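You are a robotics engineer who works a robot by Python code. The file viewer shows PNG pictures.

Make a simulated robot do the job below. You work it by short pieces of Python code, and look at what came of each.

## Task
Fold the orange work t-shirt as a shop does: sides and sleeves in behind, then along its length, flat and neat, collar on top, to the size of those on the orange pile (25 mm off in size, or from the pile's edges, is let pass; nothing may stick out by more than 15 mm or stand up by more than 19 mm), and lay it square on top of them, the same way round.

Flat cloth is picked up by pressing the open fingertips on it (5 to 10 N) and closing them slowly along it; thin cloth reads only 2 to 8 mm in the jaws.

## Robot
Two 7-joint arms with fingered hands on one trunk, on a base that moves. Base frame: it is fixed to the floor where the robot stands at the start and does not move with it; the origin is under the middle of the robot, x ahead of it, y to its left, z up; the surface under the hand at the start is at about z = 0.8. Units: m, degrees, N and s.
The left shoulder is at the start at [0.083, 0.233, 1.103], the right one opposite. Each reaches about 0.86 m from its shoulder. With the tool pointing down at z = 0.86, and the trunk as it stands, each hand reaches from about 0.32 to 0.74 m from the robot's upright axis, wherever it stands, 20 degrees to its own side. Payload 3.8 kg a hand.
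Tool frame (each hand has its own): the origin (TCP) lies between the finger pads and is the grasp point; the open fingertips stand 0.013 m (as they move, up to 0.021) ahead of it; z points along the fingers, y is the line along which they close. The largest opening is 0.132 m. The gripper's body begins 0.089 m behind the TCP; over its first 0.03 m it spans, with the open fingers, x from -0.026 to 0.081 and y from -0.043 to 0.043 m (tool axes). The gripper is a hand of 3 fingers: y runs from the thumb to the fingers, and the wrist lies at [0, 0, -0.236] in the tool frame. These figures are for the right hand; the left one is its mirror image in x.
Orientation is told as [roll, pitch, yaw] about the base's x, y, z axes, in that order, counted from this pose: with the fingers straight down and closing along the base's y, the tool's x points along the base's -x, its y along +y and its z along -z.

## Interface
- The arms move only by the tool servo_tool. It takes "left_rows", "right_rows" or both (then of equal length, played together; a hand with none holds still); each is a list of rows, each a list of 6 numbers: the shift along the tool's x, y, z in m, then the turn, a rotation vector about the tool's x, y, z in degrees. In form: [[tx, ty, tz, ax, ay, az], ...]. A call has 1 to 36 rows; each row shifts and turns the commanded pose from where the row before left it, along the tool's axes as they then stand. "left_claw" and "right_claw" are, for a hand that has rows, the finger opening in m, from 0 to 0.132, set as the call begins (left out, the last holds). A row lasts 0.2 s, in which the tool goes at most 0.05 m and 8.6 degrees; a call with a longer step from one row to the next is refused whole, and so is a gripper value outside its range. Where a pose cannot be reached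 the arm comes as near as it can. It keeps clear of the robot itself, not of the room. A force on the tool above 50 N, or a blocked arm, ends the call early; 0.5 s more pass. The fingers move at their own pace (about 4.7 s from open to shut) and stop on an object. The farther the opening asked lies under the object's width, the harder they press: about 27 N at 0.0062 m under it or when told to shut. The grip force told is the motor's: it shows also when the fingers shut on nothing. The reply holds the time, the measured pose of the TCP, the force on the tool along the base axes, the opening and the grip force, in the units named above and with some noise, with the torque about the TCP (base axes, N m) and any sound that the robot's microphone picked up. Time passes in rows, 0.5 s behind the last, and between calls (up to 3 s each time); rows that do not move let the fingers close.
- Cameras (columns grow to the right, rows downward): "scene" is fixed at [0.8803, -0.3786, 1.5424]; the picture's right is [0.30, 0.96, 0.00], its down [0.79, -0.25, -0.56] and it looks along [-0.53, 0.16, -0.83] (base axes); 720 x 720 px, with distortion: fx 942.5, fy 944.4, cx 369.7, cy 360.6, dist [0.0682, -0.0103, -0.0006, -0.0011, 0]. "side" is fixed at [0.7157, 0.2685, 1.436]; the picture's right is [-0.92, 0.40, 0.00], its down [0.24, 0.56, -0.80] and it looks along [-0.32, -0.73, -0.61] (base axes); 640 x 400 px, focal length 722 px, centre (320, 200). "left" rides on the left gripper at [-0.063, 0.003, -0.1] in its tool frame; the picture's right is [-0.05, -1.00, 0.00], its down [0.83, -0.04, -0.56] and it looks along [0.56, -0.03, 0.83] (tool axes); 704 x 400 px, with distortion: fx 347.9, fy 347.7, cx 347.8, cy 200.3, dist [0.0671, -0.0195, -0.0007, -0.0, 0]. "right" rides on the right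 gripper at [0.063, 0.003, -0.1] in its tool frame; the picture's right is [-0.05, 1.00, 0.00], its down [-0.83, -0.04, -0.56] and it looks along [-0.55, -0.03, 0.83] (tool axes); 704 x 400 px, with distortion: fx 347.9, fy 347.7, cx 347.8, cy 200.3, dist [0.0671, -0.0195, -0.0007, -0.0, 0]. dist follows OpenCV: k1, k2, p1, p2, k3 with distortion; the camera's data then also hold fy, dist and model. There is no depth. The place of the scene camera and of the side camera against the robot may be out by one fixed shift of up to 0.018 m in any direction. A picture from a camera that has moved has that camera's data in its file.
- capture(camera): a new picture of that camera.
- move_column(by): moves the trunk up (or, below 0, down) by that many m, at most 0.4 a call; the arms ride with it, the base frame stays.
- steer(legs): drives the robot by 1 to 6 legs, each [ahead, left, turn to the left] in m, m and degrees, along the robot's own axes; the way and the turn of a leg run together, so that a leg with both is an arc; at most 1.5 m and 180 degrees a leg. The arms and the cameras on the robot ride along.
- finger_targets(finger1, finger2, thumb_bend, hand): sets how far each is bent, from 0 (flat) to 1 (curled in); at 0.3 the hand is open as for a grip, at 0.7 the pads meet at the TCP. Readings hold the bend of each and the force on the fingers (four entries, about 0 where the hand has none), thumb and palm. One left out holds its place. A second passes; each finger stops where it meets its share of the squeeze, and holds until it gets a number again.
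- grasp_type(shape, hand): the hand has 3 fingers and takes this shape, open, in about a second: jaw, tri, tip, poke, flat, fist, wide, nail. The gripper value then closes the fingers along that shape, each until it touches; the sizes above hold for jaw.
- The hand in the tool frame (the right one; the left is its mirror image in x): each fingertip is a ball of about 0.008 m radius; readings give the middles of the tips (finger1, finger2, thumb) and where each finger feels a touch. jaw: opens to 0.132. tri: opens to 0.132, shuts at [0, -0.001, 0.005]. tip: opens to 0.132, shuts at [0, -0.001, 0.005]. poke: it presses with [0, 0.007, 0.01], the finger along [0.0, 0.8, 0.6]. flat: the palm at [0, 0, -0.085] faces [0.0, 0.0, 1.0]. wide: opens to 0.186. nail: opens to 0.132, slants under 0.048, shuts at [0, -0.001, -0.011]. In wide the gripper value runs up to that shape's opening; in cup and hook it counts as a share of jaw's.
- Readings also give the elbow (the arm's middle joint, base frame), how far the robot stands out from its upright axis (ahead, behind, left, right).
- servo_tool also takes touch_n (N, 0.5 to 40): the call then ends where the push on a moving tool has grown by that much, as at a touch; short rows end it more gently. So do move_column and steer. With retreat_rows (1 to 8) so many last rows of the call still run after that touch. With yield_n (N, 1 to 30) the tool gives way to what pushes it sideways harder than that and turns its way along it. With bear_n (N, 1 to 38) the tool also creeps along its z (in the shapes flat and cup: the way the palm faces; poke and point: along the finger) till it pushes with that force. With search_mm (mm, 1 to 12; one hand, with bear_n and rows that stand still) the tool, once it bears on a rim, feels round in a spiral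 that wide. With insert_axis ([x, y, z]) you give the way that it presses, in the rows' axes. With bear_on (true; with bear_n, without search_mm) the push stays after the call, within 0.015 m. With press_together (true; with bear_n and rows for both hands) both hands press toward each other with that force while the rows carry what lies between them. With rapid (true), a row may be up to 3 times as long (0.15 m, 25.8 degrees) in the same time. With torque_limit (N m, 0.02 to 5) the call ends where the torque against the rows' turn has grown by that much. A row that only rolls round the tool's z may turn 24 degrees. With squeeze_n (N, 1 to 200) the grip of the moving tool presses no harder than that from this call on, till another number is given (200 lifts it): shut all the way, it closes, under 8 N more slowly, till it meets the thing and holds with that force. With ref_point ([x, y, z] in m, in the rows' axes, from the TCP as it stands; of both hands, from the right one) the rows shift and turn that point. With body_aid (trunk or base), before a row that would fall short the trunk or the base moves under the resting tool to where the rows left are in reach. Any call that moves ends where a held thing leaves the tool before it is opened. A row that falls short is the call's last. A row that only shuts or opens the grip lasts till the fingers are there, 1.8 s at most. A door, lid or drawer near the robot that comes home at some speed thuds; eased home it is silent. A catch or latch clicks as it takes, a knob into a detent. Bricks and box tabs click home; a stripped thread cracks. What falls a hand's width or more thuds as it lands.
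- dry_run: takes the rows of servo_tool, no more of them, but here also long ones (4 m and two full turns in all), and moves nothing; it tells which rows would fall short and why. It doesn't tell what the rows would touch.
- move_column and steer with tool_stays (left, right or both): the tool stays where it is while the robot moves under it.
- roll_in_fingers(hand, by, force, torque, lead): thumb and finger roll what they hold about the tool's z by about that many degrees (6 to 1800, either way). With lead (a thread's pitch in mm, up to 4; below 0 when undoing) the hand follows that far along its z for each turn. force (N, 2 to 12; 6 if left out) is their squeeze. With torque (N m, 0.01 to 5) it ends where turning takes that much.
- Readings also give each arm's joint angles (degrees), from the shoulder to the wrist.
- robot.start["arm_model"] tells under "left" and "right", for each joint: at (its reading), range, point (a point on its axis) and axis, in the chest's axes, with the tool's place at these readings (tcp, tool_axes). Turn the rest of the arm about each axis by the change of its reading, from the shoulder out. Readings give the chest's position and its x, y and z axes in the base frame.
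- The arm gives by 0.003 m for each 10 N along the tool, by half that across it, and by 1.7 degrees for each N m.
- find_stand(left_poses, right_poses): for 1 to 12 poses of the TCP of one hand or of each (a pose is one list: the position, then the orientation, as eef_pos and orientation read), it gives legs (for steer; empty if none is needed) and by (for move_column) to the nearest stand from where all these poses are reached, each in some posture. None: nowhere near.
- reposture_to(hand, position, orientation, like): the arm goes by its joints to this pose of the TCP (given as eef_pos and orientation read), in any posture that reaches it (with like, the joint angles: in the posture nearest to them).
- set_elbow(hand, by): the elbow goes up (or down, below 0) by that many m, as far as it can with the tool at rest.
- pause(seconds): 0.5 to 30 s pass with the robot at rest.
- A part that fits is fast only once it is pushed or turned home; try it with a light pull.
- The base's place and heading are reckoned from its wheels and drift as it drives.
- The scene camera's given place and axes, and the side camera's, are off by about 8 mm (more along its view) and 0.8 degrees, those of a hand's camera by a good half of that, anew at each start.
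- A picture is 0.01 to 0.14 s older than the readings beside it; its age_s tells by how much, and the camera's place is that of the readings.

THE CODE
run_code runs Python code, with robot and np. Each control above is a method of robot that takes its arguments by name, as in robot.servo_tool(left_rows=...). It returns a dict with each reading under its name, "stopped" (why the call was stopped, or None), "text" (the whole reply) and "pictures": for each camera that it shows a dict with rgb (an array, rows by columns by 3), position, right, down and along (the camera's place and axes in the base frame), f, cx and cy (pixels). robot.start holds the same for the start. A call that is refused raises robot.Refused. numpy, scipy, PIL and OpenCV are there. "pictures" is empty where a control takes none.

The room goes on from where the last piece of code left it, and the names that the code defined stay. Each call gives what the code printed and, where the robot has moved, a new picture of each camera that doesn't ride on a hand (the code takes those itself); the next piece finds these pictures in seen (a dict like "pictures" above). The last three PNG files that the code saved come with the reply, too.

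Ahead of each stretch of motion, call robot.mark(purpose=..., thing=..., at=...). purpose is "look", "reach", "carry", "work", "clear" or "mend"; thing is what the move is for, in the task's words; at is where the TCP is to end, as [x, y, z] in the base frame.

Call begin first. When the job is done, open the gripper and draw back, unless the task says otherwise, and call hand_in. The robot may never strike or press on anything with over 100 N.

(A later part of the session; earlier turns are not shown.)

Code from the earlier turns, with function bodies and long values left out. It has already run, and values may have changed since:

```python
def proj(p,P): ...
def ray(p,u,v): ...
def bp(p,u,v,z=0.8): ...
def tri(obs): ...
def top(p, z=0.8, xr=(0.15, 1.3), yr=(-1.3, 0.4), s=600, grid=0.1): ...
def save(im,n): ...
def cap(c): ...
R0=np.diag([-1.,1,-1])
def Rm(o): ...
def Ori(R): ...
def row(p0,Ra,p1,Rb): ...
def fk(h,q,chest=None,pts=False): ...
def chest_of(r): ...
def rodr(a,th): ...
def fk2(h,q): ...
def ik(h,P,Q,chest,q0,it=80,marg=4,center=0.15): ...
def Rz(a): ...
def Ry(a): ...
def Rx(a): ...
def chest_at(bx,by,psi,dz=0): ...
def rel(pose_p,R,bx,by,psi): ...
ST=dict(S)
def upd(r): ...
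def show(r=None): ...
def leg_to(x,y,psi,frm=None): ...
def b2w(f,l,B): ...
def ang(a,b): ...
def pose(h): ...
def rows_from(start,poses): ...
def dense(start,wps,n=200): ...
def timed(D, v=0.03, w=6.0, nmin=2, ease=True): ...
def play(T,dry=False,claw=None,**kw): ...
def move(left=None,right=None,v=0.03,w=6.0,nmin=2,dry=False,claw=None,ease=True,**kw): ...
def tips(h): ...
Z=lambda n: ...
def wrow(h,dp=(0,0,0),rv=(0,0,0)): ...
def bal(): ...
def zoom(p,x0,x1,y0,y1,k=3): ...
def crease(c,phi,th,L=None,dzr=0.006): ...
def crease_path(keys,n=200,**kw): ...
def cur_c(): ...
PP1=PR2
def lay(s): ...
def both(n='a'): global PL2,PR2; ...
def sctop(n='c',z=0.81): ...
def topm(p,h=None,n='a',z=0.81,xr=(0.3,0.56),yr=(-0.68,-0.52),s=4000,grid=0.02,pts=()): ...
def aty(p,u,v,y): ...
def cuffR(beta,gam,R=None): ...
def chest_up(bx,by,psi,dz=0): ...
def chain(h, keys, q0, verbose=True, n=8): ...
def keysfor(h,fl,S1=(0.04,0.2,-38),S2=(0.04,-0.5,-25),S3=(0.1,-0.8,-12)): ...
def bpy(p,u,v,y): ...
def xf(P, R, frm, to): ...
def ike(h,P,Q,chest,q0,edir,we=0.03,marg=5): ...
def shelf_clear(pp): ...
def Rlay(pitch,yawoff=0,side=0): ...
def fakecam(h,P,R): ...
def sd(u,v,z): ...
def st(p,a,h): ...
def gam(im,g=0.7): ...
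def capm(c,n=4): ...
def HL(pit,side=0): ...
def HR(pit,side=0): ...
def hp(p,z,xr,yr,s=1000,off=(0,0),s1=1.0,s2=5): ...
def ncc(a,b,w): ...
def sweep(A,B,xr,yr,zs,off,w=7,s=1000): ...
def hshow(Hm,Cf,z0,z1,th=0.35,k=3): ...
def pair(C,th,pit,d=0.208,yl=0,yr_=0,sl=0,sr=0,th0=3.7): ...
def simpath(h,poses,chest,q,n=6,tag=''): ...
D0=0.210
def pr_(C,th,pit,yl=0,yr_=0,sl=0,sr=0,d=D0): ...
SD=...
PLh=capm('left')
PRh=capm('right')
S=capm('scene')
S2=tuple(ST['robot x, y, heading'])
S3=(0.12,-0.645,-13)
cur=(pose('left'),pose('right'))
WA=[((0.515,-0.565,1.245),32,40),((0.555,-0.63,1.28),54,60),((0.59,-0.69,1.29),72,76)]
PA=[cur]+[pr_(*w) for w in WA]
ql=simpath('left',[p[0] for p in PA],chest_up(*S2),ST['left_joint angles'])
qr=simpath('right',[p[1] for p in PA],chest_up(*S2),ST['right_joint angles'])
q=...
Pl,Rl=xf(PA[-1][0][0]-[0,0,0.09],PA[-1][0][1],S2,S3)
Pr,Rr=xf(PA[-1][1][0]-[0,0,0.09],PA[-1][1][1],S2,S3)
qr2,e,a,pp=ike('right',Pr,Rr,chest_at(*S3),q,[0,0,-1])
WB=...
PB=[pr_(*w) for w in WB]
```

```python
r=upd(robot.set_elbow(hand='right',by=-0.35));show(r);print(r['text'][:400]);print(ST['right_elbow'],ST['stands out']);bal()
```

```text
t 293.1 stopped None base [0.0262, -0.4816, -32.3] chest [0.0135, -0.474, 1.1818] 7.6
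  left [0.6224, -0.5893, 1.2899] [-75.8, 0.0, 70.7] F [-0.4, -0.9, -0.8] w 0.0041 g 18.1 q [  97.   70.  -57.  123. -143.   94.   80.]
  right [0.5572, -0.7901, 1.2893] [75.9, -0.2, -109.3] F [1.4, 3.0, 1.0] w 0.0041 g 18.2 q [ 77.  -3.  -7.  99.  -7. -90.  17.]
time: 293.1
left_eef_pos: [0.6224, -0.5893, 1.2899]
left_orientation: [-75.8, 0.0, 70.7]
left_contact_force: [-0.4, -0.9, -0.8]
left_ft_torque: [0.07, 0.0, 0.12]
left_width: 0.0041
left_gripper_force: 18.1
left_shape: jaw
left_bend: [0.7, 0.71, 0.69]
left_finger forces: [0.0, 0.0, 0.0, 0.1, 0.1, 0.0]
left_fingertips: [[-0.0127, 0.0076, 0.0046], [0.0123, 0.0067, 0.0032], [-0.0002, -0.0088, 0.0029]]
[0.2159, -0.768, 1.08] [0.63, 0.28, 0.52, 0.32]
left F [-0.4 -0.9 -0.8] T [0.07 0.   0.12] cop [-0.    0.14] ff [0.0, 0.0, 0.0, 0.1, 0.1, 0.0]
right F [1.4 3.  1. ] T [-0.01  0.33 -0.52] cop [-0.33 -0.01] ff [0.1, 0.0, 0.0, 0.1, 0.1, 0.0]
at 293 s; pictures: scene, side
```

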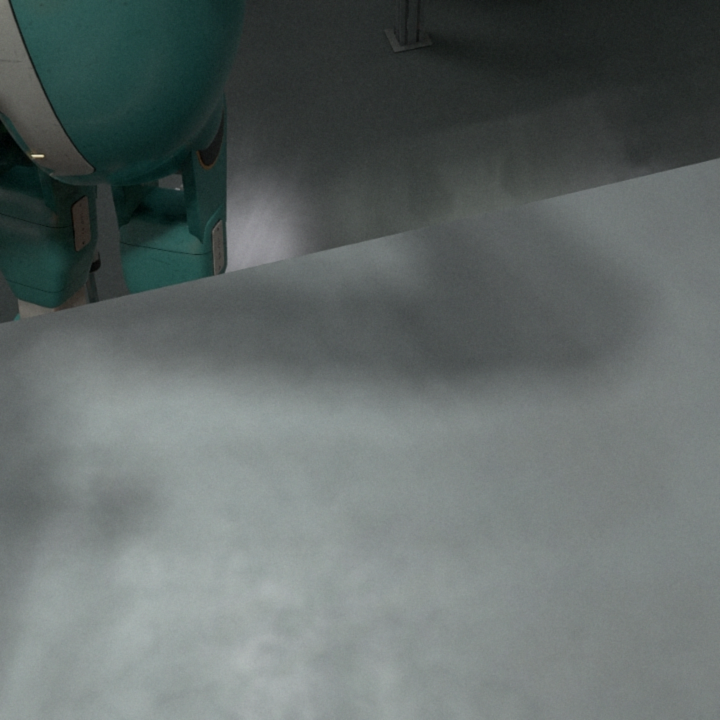

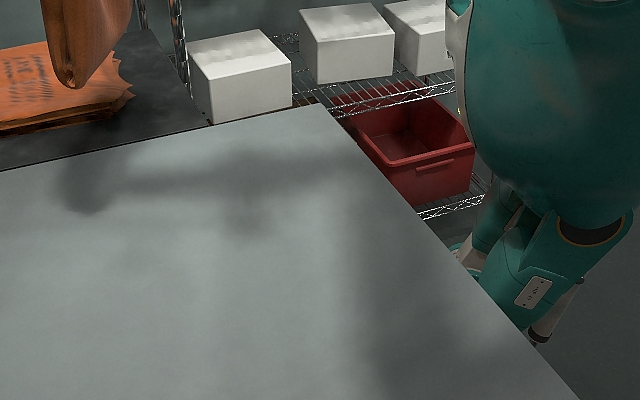

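```python
r=upd(robot.move_column(by=-0.09));show(r);print(ST['right_elbow'],ST['stands out'])
if r['stopped'] is None and ST['left_width']>0.002 and ST['right_width']>0.002:
    r=upd(robot.steer(legs=[leg_to(0.115,-0.645,-13)]));show(r);print(ST['right_elbow'],ST['stands out']);bal();both()
    print([l for l in r['text'].split('\n') if 'sound' in l or 'bump' in l or 'crawl' in l])
```

```text
t 295.8 stopped None base [0.0261, -0.4816, -32.3] chest [0.0581, -0.5022, 1.0892] 25.2
  left [0.6223, -0.5895, 1.2016] [-76.1, 0.0, 70.8] F [-0.4, -0.7, -1.2] w 0.0041 g 18.2 q [  99.   66.  -30.  132. -148.  112.   67.]
  right [0.5564, -0.7902, 1.2017] [76.1, -0.2, -109.4] F [1.3, 2.4, 0.6] w 0.0041 g 17.7 q [ 93.  -5.  -4. 109. -14. -99.  11.]
[0.2687, -0.758, 0.972] [0.63, 0.28, 0.51, 0.32]
t 298.2 stopped None base [0.1192, -0.6503, -13.4] chest [0.1521, -0.6535, 1.0893] 25.2
  left [0.7138, -0.5505, 1.1999] [-76.0, -0.1, 89.9] F [-0.1, -1.2, -0.9] w 0.0041 g 17.7 q [  99.   66.  -30.  132. -148.  112.   67.]
  right [0.7176, -0.7616, 1.2006] [76.0, -0.2, -90.2] F [0.4, 2.6, 1.0] w 0.0041 g 18.4 q [ 93.  -6.  -4. 109. -14. -99.  11.]
[0.4348, -0.8262, 0.971] [0.63, 0.28, 0.52, 0.32]
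left F [-0.1 -1.2 -0.9] T [ 0.09 -0.02  0.16] cop [0.04 0.18] ff [0.0, 0.1, 0.0, 0.0, 0.0, 0.1]
right F [0.4 2.6 1. ] T [-0.08  0.31 -0.4 ] cop [-0.31 -0.08] ff [0.1, 0.0, 0.0, 0.1, 0.1, 0.0]
[]
at 299 s; pictures: scene, side, a.png
```

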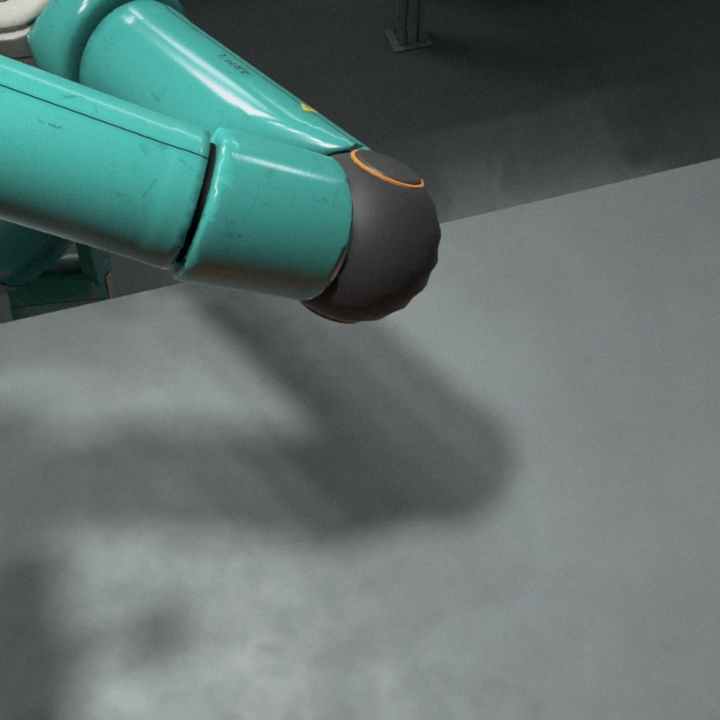

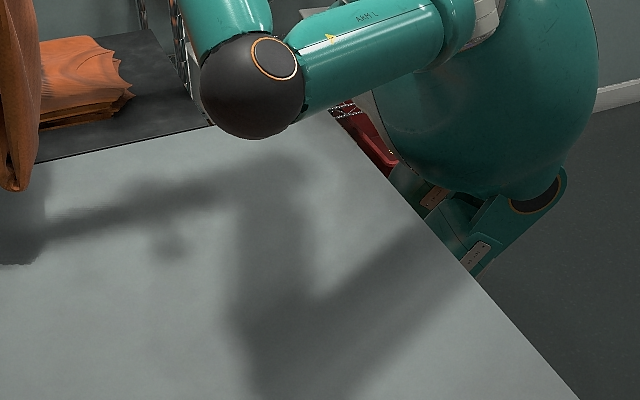

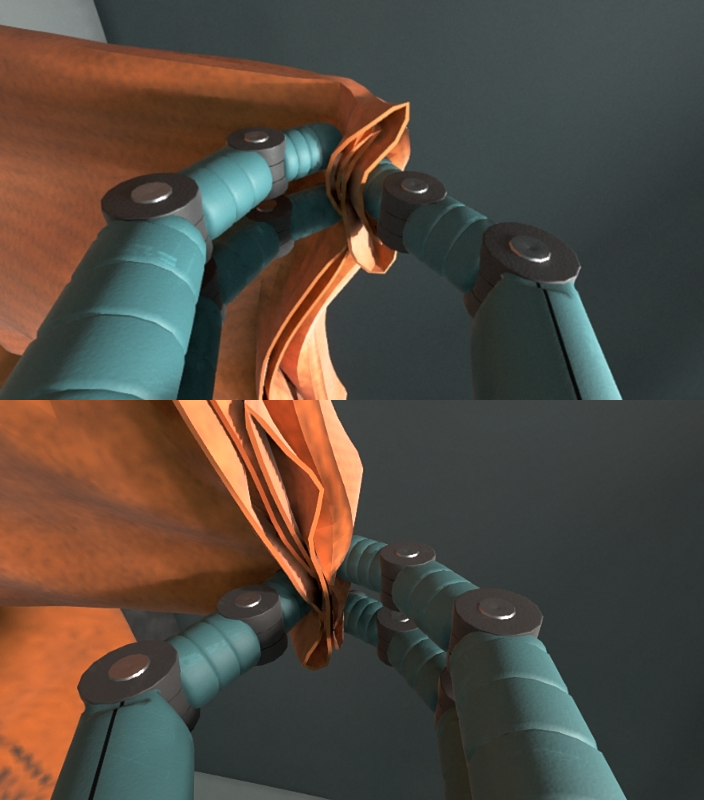

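```python
PL2=capm('left');PR2=capm('right');SD=capm('side')
save(gam(zoom(PL2,200,470,50,400,3),0.8),'a');save(gam(zoom(SD,0,140,0,220,5),0.7),'b')
topm(PR2,None,'c',z=0.832,xr=(0.5,1.05),yr=(-1.25,-0.72),s=1600,grid=0.02);
```

```text
at 302 s; pictures: a.png, b.png, c.png
```

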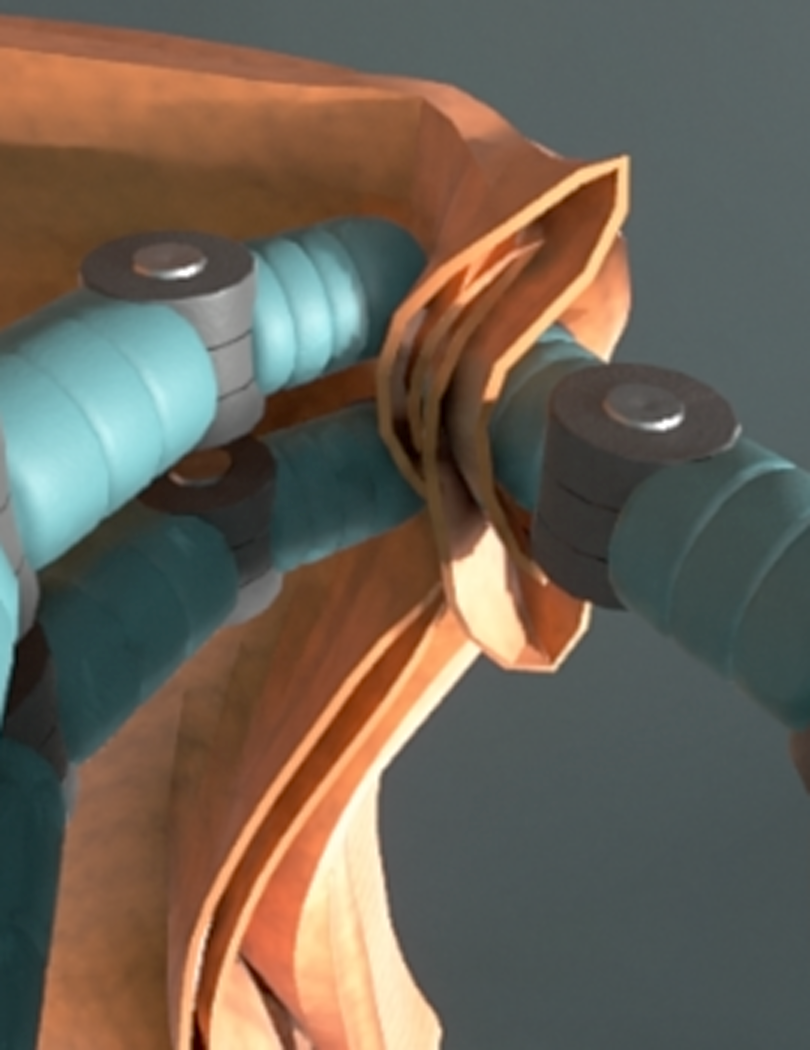

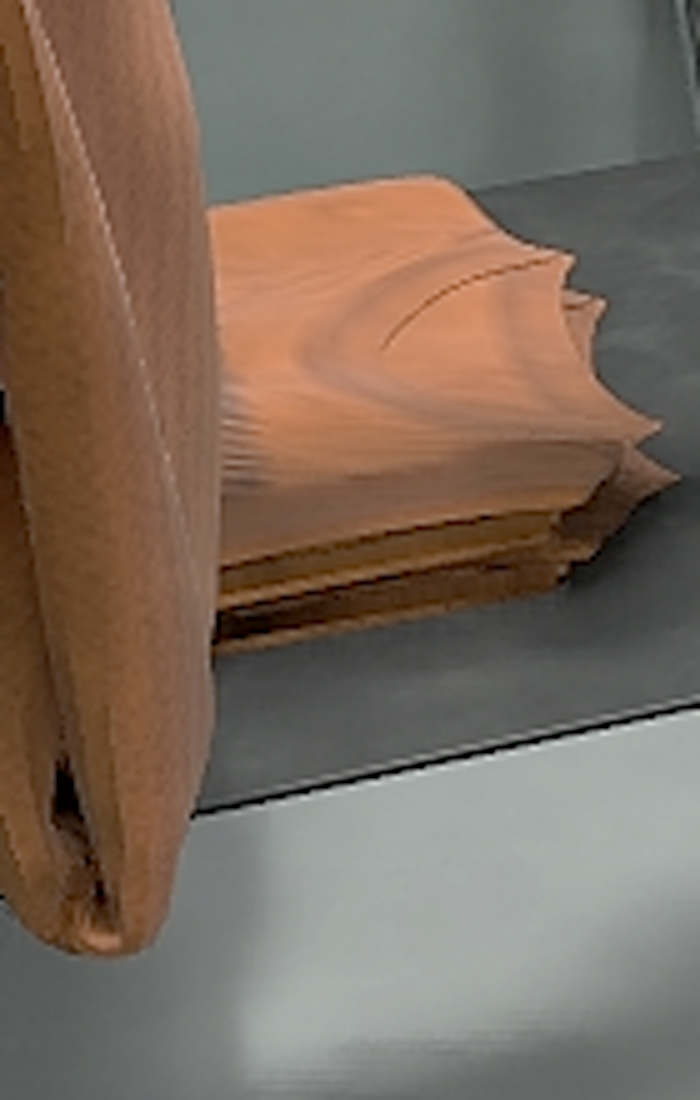

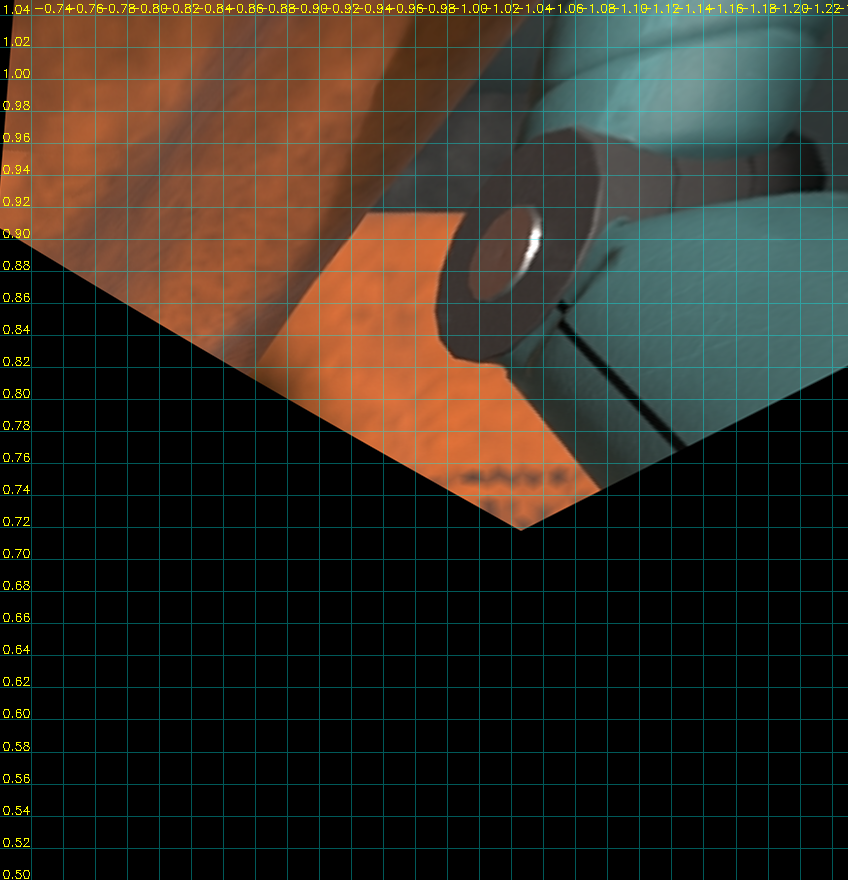

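```python
cur=(pose('left'),pose('right'))
WB=[((0.735,-0.83,1.195),91,74,-10,-12),((0.765,-0.985,1.17),91,68,-22,-26)]
PB=[cur]+[pr_(*w) for w in WB]
ch=chest_of(ST)
ql=simpath('left',[p[0] for p in PB],ch,ST['left_joint angles']);qr=simpath('right',[p[1] for p in PB],ch,ST['right_joint angles'])
WC=[((0.91,-0.985,1.15),91,77,-28,-28)]
PC=[PB[-1]]+[pr_(*w) for w in WC]
ql=simpath('left',[p[0] for p in PC],ch,ql);qr=simpath('right',[p[1] for p in PC],ch,qr)
r=move(left=[p[0] for p in PB[1:]+PC[1:]],right=[p[1] for p in PB[1:]+PC[1:]],v=0.018,w=5,dry=True)
```

```text
l0 [ 103   70  -37  132 -144  109   72] err 0.000 sw 0.31 elb [ 0.53 -0.28  1.14] wr [ 0.48 -0.55  1.26] clear 0.488
 l1 [ 126   54  -66  113 -142   96   83] err 0.000 sw 0.39 elb [ 0.55 -0.39  1.21] wr [ 0.51 -0.68  1.26] clear 0.359
 l2 [ 133   36  -76   84 -135   74   77] err 0.000 sw 0.50 elb [ 0.55 -0.5   1.22] wr [ 0.56 -0.8   1.26] clear 0.263
 r0 [ 93  -4  -5 109 -13 -99  12] err 0.000 sw 0.41 elb [ 0.44 -0.83  0.97] wr [ 0.49 -0.76  1.26] clear 0.103
 r1 [ 91  11   5 109  -8 -99   9] err 0.000 sw 0.41 elb [ 0.44 -0.92  0.97] wr [ 0.51 -0.89  1.26] clear 0.097
 r2 [ 91  20  14  93 -10 -93   8] err 0.000 sw 0.47 elb [ 0.44 -0.98  0.99] wr [ 0.57 -0.99  1.26] clear 0.041
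 l0 [ 134   36  -77   84 -134   73   78] err 0.000 sw 0.50 elb [ 0.54 -0.5   1.22] wr [ 0.56 -0.8   1.26] clear 0.263
 l1 [ 127   33  -84   57 -140   40   69] err 0.000 sw 0.57 elb [ 0.56 -0.51  1.18] wr [ 0.71 -0.77  1.2 ] clear 0.277
 r0 [ 91  20  14  93 -10 -93   8] err 0.000 sw 0.47 elb [ 0.44 -0.98  0.99] wr [ 0.57 -0.99  1.26] clear 0.042
 r1 [101  19   9  52 -20 -55  23] err 0.000 sw 0.58 elb [ 0.46 -0.96  1.04] wr [ 0.71 -0.98  1.2 ] clear 0.046
29 rows: every row is in reach []
at 302 s; pictures: scene, side
```

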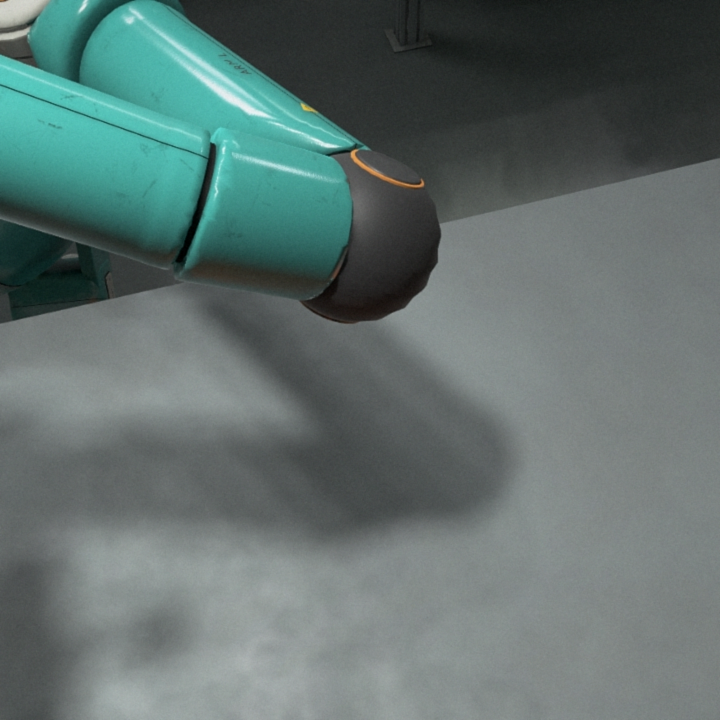

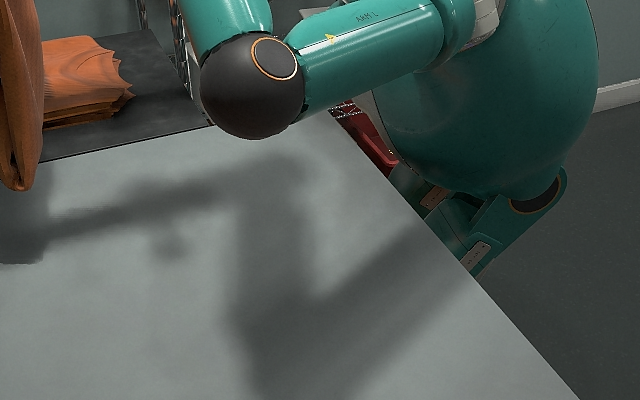

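```python
W=[pr_((0.728,-0.77,1.195),91,74,-7,-9),pr_((0.742,-0.885,1.18),91,70,-15,-19)]
move(left=[w[0] for w in W],right=[w[1] for w in W],v=0.02,w=5);print(ST['right_elbow']);both()
def clr():
    p,R,ax,pp=fk2('right',np.array(ST['right_joint angles']));c,C=chest_of(ST);pp=np.vstack([c+pp@C.T,c+C@p]);print('elbow',np.round(pp[3],3),'wrist',np.round(pp[5],3),'clear %.3f'%shelf_clear(pp))
clr()
PRm1=PR2;PLm1=PL2
topm(PR2,None,'c',z=0.832,xr=(0.6,1.05),yr=(-1.25,-0.75),s=1800,grid=0.02);
```

```text
t 305.2 stopped None base [0.1194, -0.6505, -13.4] chest [0.1531, -0.654, 1.0875] 25.4
  left [0.7406, -0.7805, 1.1801] [-70.4, -0.1, 74.6] F [0.1, -0.9, -0.9] w 0.0041 g 17.7 q [ 123.   46.  -61.  105. -143.   93.   76.]
  right [0.7445, -0.9902, 1.1794] [70.0, 0.0, -109.6] F [0.6, 2.8, 0.9] w 0.0041 g 17.7 q [ 92.  11.  11. 104. -13. -99.   6.]
[0.4451, -0.924, 0.9749]
elbow [ 0.445 -0.924  0.976] wrist [ 0.535 -0.916  1.261] clear 0.095
at 306 s; pictures: scene, side, a.png, c.png
```

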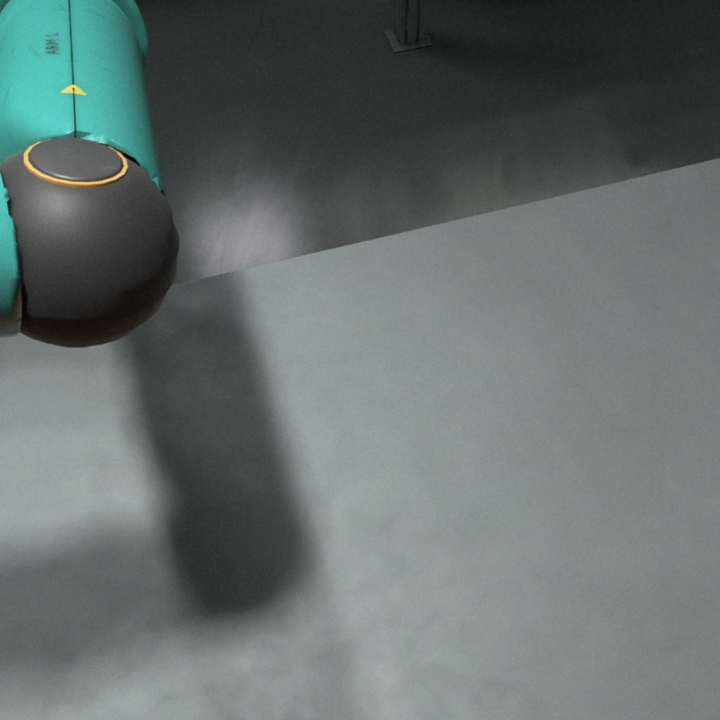

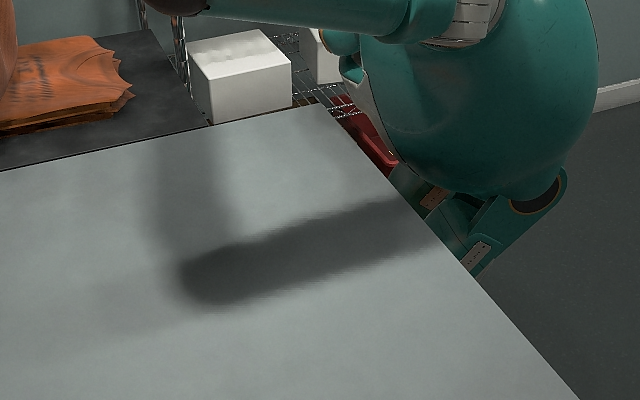

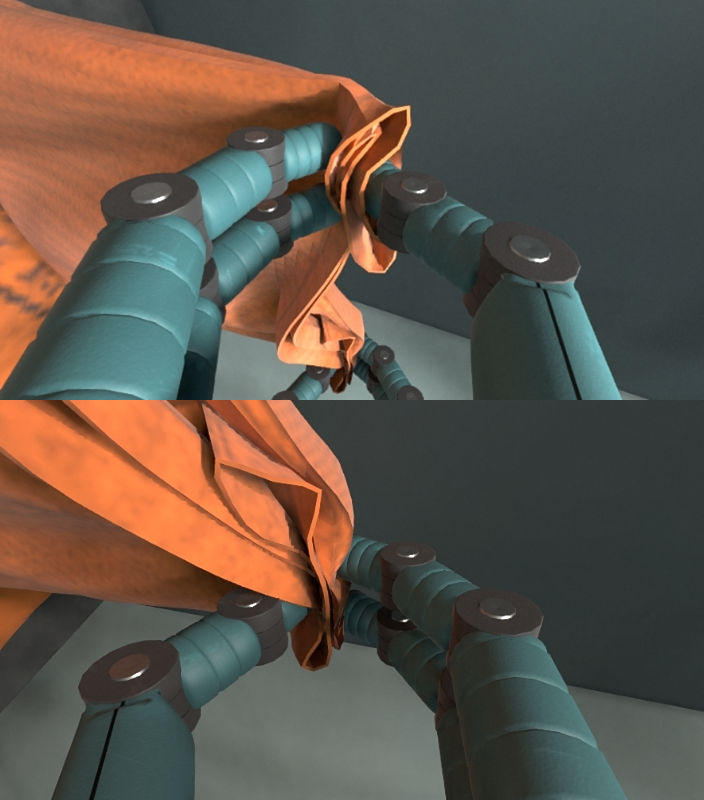

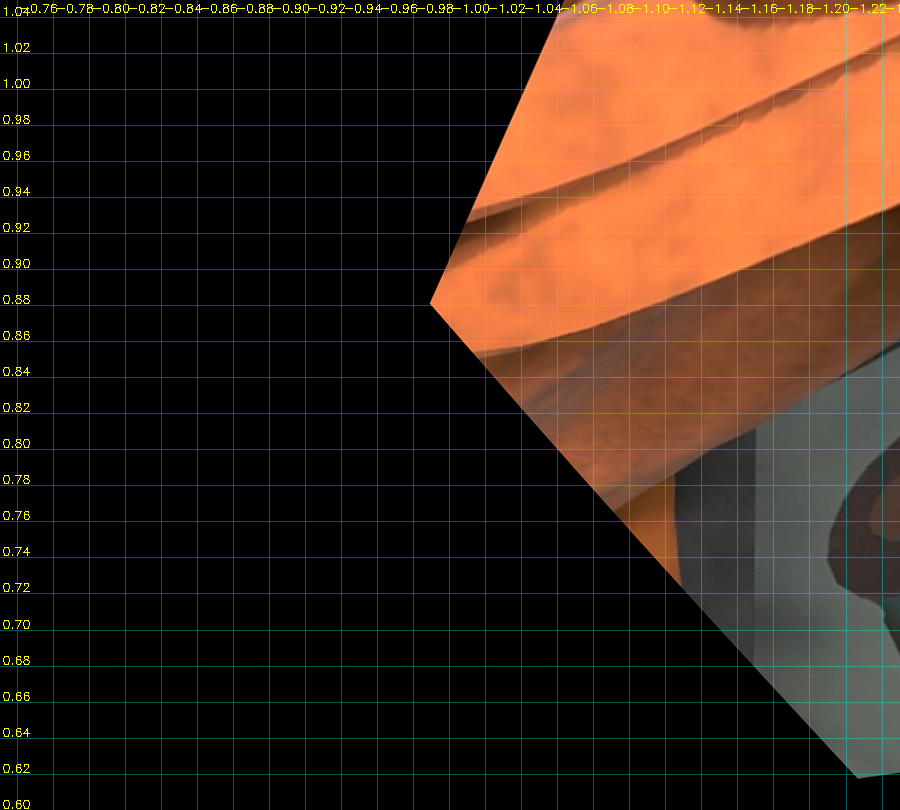

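```python
PL2=capm('left');PR2=capm('right');SD=capm('side')
topm(PL2,None,'a',z=0.832,xr=(0.6,1.0),yr=(-1.2,-0.75),s=2000,grid=0.02)
save(gam(zoom(SD,0,150,0,160,6),0.7),'b')
print([np.round(bp(PR2,u,v,0.832),3) for u,v in[(0,241),(50,194)]],[np.round(bp(PR2,u,v,0.8),3) for u,v in[(0,310),(103,202)]])
print('side: pile +y bottom edge',np.round(bp(SD,112,117,0.8),3),np.round(bp(SD,37,133,0.8),3),'dark table -y edge',np.round(bp(SD,150,29,0.8),3),np.round(bp(SD,97,38,0.8),3))
print('PLh dark table -y edge',np.round(bp(PLh,440+480/4,580/4,0.8),3),'PP1',np.round(bp(PP1,0,615/1.8,0.8),3),np.round(bp(PP1,318/1.8,298/1.8,0.8),3),'pile edge PP1',np.round(bp(PP1,290/1.8,298/1.8,0.832),3),np.round(bp(PP1,180/1.8,405/1.8,0.832),3),np.round(bp(PP1,130/1.8,460/1.8,0.832),3))
```

```text
[array([ 0.73 , -1.123,  0.832]), array([ 0.785, -1.125,  0.832])] [array([ 0.683, -1.189,  0.8  ]), array([ 0.821, -1.194,  0.8  ])]
side: pile +y bottom edge [ 0.613 -0.853  0.8  ] [ 0.737 -0.851  0.8  ] dark table -y edge [ 0.471 -1.184  0.8  ] [ 0.581 -1.184  0.8  ]
PLh dark table -y edge [ 0.496 -1.157  0.8  ] PP1 [ 0.488 -1.176  0.8  ] [ 0.899 -1.17   0.8  ] pile edge PP1 [ 0.848 -1.114  0.832] [ 0.691 -1.117  0.832] [ 0.629 -1.124  0.832]
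at 307 s; pictures: a.png, b.png
```

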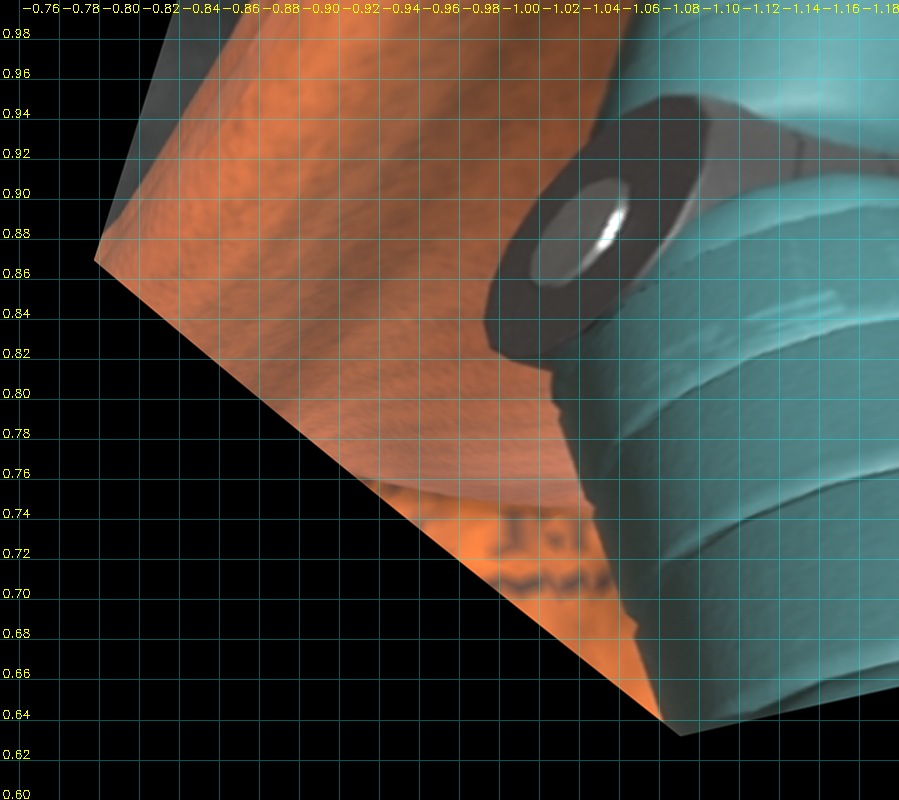

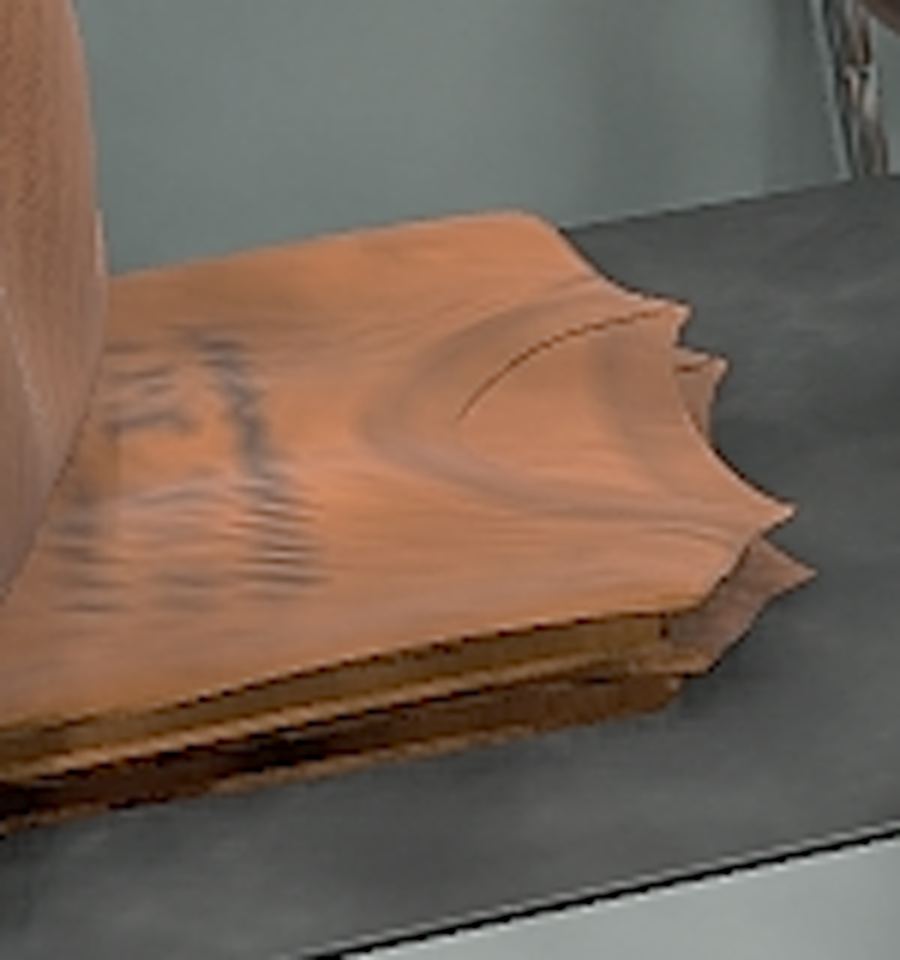

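```python
print('bottom corner',bpy(SD,21,190,-0.515),bpy(SD,21,190,-0.53),'TCP was 0.7138 1.200')
cur=(pose('left'),pose('right'));ch=chest_of(ST)
WB=[((0.82,-0.965,1.172),91,73,-22,-25),((0.888,-0.992,1.155),91,75,-25,-28)]
PB=[cur]+[pr_(*w) for w in WB]
ql=simpath('left',[p[0] for p in PB],ch,ST['left_joint angles']);qr=simpath('right',[p[1] for p in PB],ch,ST['right_joint angles'])
WC=[((0.885,-0.992,1.125),91,74,-25,-28),((0.80,-0.992,1.05),91,66,-18,-26,-2,-5),((0.72,-0.992,0.975),91,56,-10,-22,-4,-12),((0.625,-0.992,0.872),91,46,-4,-16,-5,-18)]
PC=[PB[-1]]+[pr_(*w) for w in WC]
ql2=simpath('left',[p[0] for p in PC],ch,ql);qr2=simpath('right',[p[1] for p in PC],ch,qr)
print('with base backed 0.12 for the last part')
S4=(ST['robot x, y, heading'][0]-0.12,ST['robot x, y, heading'][1],ST['robot x, y, heading'][2])
ql2=simpath('left',[p[0] for p in PC[3:]],chest_at(*S4),ql);qr2=simpath('right',[p[1] for p in PC[3:]],chest_at(*S4),qr)
r=move(left=[p[0] for p in PB[1:]],right=[p[1] for p in PB[1:]],v=0.018,w=5,dry=True)
```

```text
bottom corner [ 0.765 -0.515  0.919] [ 0.766 -0.53   0.909] TCP was 0.7138 1.200
 l0 [ 125   47  -64  105 -141   91   78] err 0.000 sw 0.43 elb [ 0.56 -0.43  1.19] wr [ 0.53 -0.72  1.26] clear 0.324
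 l1 [ 130   39  -76   81 -141   66   75] err 0.000 sw 0.51 elb [ 0.56 -0.48  1.2 ] wr [ 0.61 -0.77  1.24] clear 0.304
 l2 [ 130   32  -83   60 -139   48   71] err 0.000 sw 0.57 elb [ 0.55 -0.52  1.19] wr [ 0.68 -0.79  1.22] clear 0.307
 r0 [ 92  11  11 104 -14 -99   6] err 0.000 sw 0.43 elb [ 0.44 -0.92  0.98] wr [ 0.54 -0.92  1.26] clear 0.096
 r1 [ 94  16  14  83 -15 -79   9] err 0.000 sw 0.50 elb [ 0.45 -0.95  1.  ] wr [ 0.62 -0.97  1.24] clear 0.068
 r2 [100  18  13  60 -19 -62  17] err 0.000 sw 0.57 elb [ 0.46 -0.96  1.03] wr [ 0.69 -0.99  1.22] clear 0.064
 l0 [ 130   32  -84   60 -139   47   71] err 0.000 sw 0.57 elb [ 0.55 -0.52  1.19] wr [ 0.68 -0.79  1.22] clear 0.330
 l1 [ 130   32  -88   63 -140   47   76] err 0.000 sw 0.56 elb [ 0.55 -0.52  1.19] wr [ 0.68 -0.79  1.19] clear 0.328
 l2 [ 130   31  -91   81 -140   66   93] err 0.000 sw 0.51 elb [ 0.55 -0.52  1.19] wr [ 0.59 -0.82  1.14] clear 0.260
 l3 [ 130   25  -93   88 -132   78  106] err 0.000 sw 0.49 elb [ 0.54 -0.55  1.18] wr [ 0.53 -0.84  1.1 ] clear 0.208
 l4 [ 126   17  -96   92 -126   84  122] err 0.000 sw 0.47 elb [ 0.53 -0.59  1.14] wr [ 0.45 -0.86  1.03] clear 0.176
 r0 [100  18  13  60 -19 -62  17] err 0.000 sw 0.57 elb [ 0.46 -0.96  1.03] wr [ 0.69 -0.99  1.22] clear 0.064
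 r1 [ 96  18  12  62 -18 -62  18] err 0.000 sw 0.56 elb [ 0.45 -0.96  1.01] wr [ 0.69 -0.99  1.19] clear 0.061
 r2 [ 79  17  12  90 -13 -77  10] err 0.000 sw 0.48 elb [ 0.41 -0.97  0.92] wr [ 0.61 -0.99  1.14] clear 0.047
 r3 [ 65  17  11 107  -9 -88   2] err 0.000 sw 0.42 elb [ 0.35 -0.98  0.86] wr [ 0.54 -1.    1.09] clear 0.035
 r4 [ 46  17  10 122  -5 -93  -3] err 0.000 sw 0.35 elb [ 0.26 -0.99  0.8 ] wr [ 0.46 -1.    1.01] clear 0.029
with base backed 0.12 for the last part
 l0 [ 122   24  -86   63 -135   65   86] err 0.000 sw 0.56 elb [ 0.44 -0.56  1.13] wr [ 0.53 -0.84  1.1 ] clear 0.208
 l1 [ 120   20  -93   75 -129   73  104] err 0.000 sw 0.53 elb [ 0.43 -0.57  1.12] wr [ 0.45 -0.86  1.03] clear 0.176
 r0 [ 80  15  11  75 -14 -71   6] err 0.000 sw 0.53 elb [ 0.29 -0.97  0.92] wr [ 0.54 -1.    1.09] clear 0.045
 r1 [ 61  15   8  95 -10 -81  -1] err 0.000 sw 0.46 elb [ 0.22 -0.98  0.84] wr [ 0.46 -1.    1.01] clear 0.034
13 rows: every row is in reach []
at 307 s; pictures: scene, side
```

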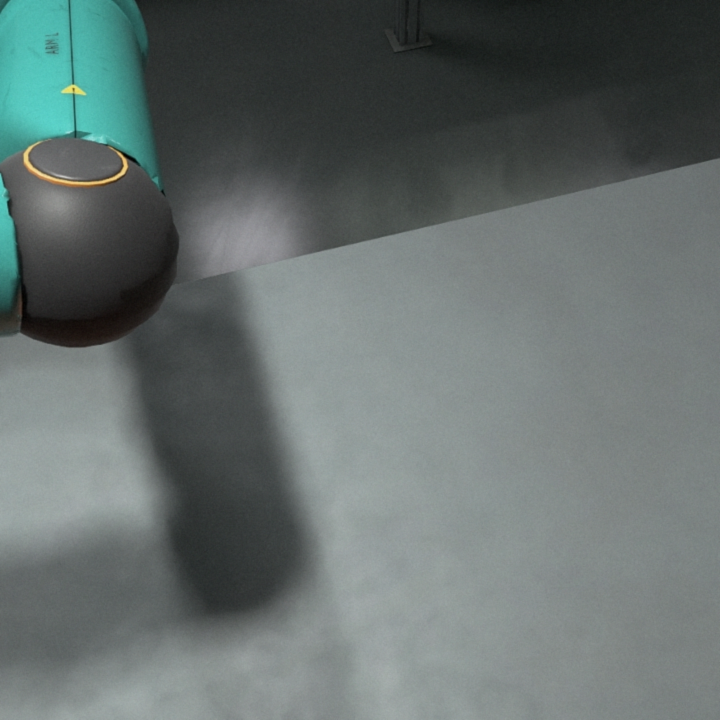

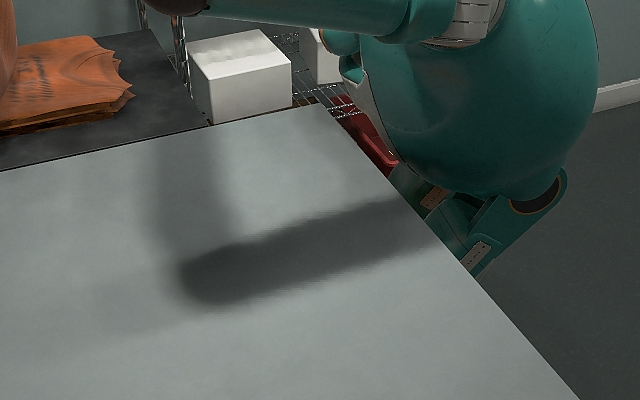

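```python
for uv in[(15.5,15),(17,40),(17,52),(13,68),(7,84),(0,100)]:
    print(uv,np.round(bpy(SD,*uv,-1.02),3),np.round(bp(SD,*uv,0.90),3))
save(gam(zoom(PL2,0,360,0,400,2),0.8),'a');save(gam(zoom(PR2,0,360,0,400,2),0.8),'b')
print(PL2['position'],PR2['position'])
for uv in[(0,205),(20,243),(45,265),(73,280)]: print('L',uv,np.round(bp(PL2,*uv,0.90),3),np.round(bp(PL2,*uv,0.92),3))
for uv in[(0,189),(50,194),(150,204),(220,211)]: print('R',uv,np.round(bpy(PR2,*uv,-1.02),3))
```

```text
(15.5, 15) [ 0.722 -1.02   0.937] [ 0.722 -1.116  0.9  ]
(17, 40) [ 0.73  -1.02   0.893] [ 0.73  -1.003  0.9  ]
(17, 52) [ 0.736 -1.02   0.871] [ 0.734 -0.953  0.9  ]
(13, 68) [ 0.749 -1.02   0.842] [ 0.746 -0.895  0.9  ]
(7, 84) [ 0.766 -1.02   0.814] [ 0.759 -0.842  0.9  ]
(0, 100) [ 0.785 -1.02   0.786] [ 0.773 -0.794  0.9  ]
[ 0.665 -0.695  1.211] [ 0.677 -0.9    1.216]
L (0, 205) [ 0.742 -0.888  0.9  ] [ 0.737 -0.876  0.92 ]
L (20, 243) [ 0.731 -0.922  0.9  ] [ 0.727 -0.908  0.92 ]
L (45, 265) [ 0.73  -0.953  0.9  ] [ 0.725 -0.936  0.92 ]
L (73, 280) [ 0.734 -0.986  0.9  ] [ 0.729 -0.967  0.92 ]
R (0, 189) [ 0.732 -1.02   0.977]
R (50, 194) [ 0.735 -1.02   1.011]
R (150, 204) [ 0.74  -1.02   1.073]
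R (220, 211) [ 0.743 -1.02   1.111]
at 307 s; pictures: a.png, b.png
```

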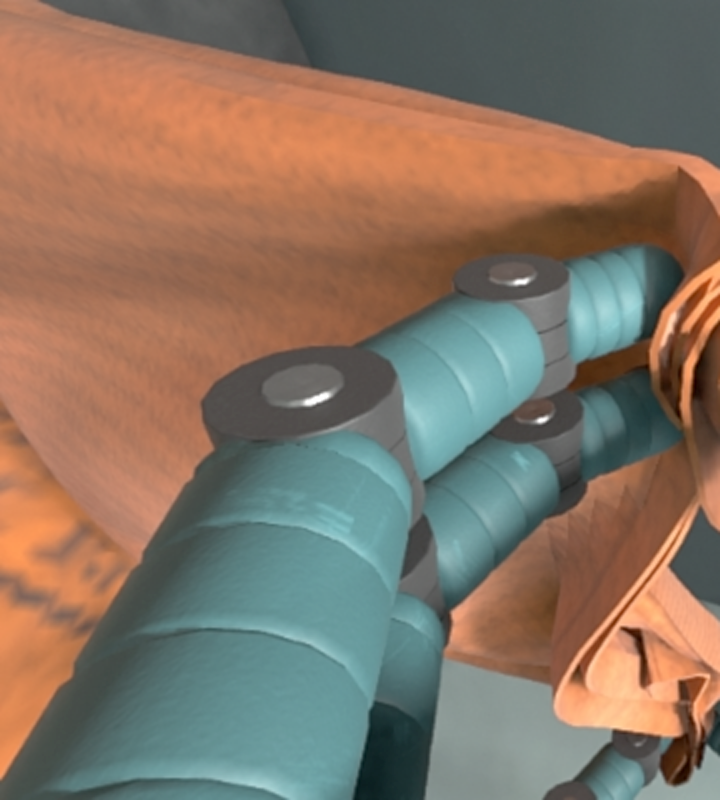

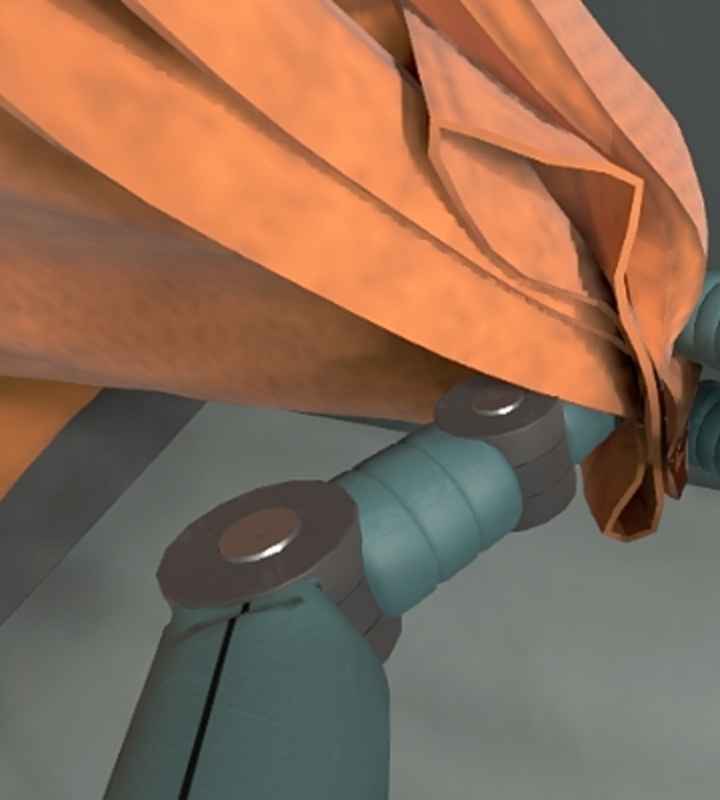

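```python
def hp2(P,yaw,pit,side,flip): return (np.array(P,float),Rx(side)@Rz(yaw)@Rx(-pit)@(Rz(180)@R0 if flip else R0))
def two(C,th,pit,yL,yR,sl=0,sr=0,d=D0,dz=0):
    C=np.array(C,float);e=Rz(th)@np.array([d/2,0,0])+[0,0,dz/2]
    return hp2(C+e,yL,pit,sl,False),hp2(C-e,yR,pit,sr,True)
W=[two((0.815,-0.955,1.175),96,73,78,67),two((0.893,-0.986,1.160),101,76,82,63)]
cur=(pose('left'),pose('right'))
simpath('left',[cur[0]]+[p[0] for p in W],ch,ST['left_joint angles']);simpath('right',[cur[1]]+[p[1] for p in W],ch,ST['right_joint angles'])
r=move(left=[w[0] for w in W],right=[w[1] for w in W],v=0.014,w=4,dry=True)
if 'every row' in r['text']:
    robot.mark(purpose='carry',thing='folded orange t-shirt to the orange pile',at=[0.873,-0.883,1.16])
    move(left=[w[0] for w in W],right=[w[1] for w in W],v=0.014,w=4);clr()
```

```text
l0 [ 125   47  -64  105 -141   91   78] err 0.000 sw 0.43 elb [ 0.56 -0.43  1.19] wr [ 0.53 -0.72  1.26] clear 0.324
 l1 [ 134   35  -80   80 -141   78   83] err 0.000 sw 0.51 elb [ 0.55 -0.51  1.22] wr [ 0.58 -0.8   1.24] clear 0.265
 l2 [ 136   22  -92   52 -138   64   83] err 0.000 sw 0.58 elb [ 0.52 -0.58  1.21] wr [ 0.65 -0.85  1.22] clear 0.259
 r0 [ 92  11  11 104 -14 -99   6] err 0.000 sw 0.43 elb [ 0.44 -0.92  0.98] wr [ 0.54 -0.92  1.26] clear 0.096
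 r1 [ 94  16  14  83 -12 -79   8] err 0.000 sw 0.51 elb [ 0.45 -0.95  1.  ] wr [ 0.62 -0.97  1.24] clear 0.069
 r2 [104  19  12  51 -19 -56  19] err 0.000 sw 0.59 elb [ 0.46 -0.95  1.05] wr [ 0.71 -0.98  1.22] clear 0.067
17 rows: every row is in reach []
t 311.2 stopped None base [0.1194, -0.6505, -13.4] chest [0.1529, -0.654, 1.0884] 25.3
  left [0.8728, -0.8832, 1.1592] [-75.8, 0.0, 81.7] F [-0.3, -1.0, -0.9] w 0.0041 g 18.5 q [ 131.   21.  -81.   52. -146.   67.   78.]
  right [0.9136, -1.0887, 1.1612] [76.0, 0.1, -116.9] F [0.5, 2.7, 1.2] w 0.0037 g 18.3 q [104.  18.  13.  51. -19. -56.  18.]
elbow [ 0.46  -0.95   1.055] wrist [ 0.709 -0.985  1.218] clear 0.070
at 311 s; pictures: scene, side
```

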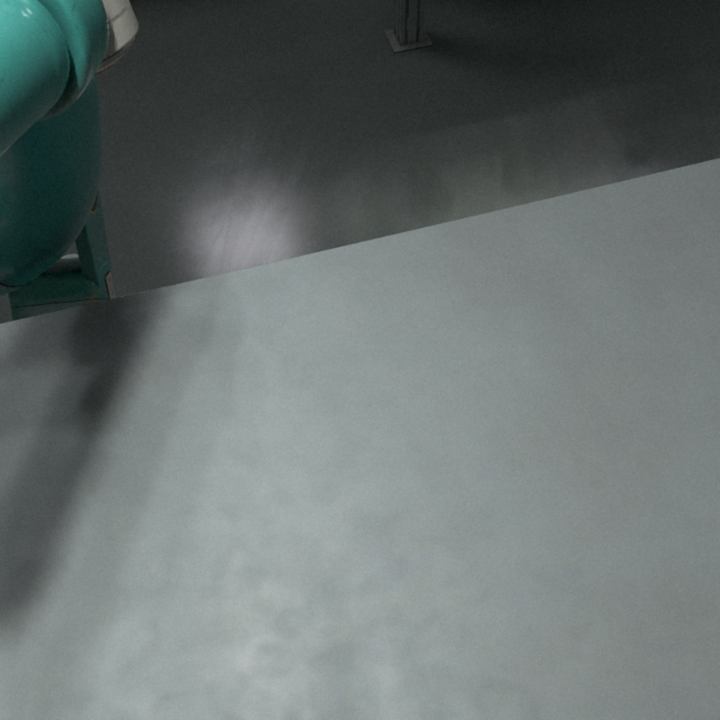

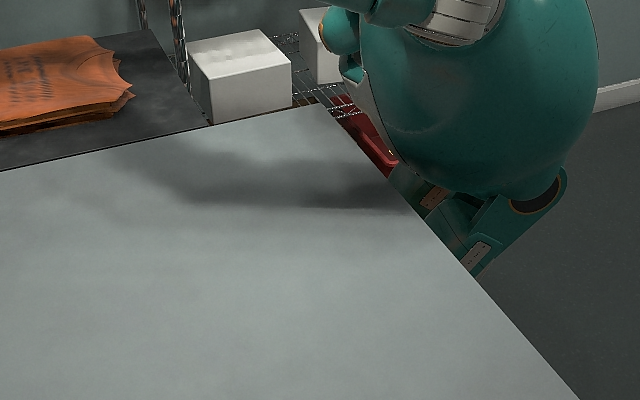

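```python
both();bal()
topm(PL2,None,'b',z=0.832,xr=(0.7,1.1),yr=(-1.2,-0.75),s=2000,grid=0.02);topm(PR2,None,'c',z=0.832,xr=(0.7,1.1),yr=(-1.35,-0.95),s=2000,grid=0.02);print(PL2['position'],PR2['position'])
```

```text
left F [-0.3 -1.  -0.9] T [ 0.07 -0.01  0.14] cop [0.02 0.14] ff [0.0, 0.0, 0.0, 0.0, 0.0, 0.0]
right F [0.5 2.7 1.2] T [ 0.04  0.32 -0.39] cop [-0.267  0.033] ff [0.2, 0.0, 0.0, 0.0, 0.0, 0.0]
[ 0.785 -0.807  1.181] [ 0.855 -0.989  1.188]
at 312 s; pictures: a.png, b.png, c.png
```

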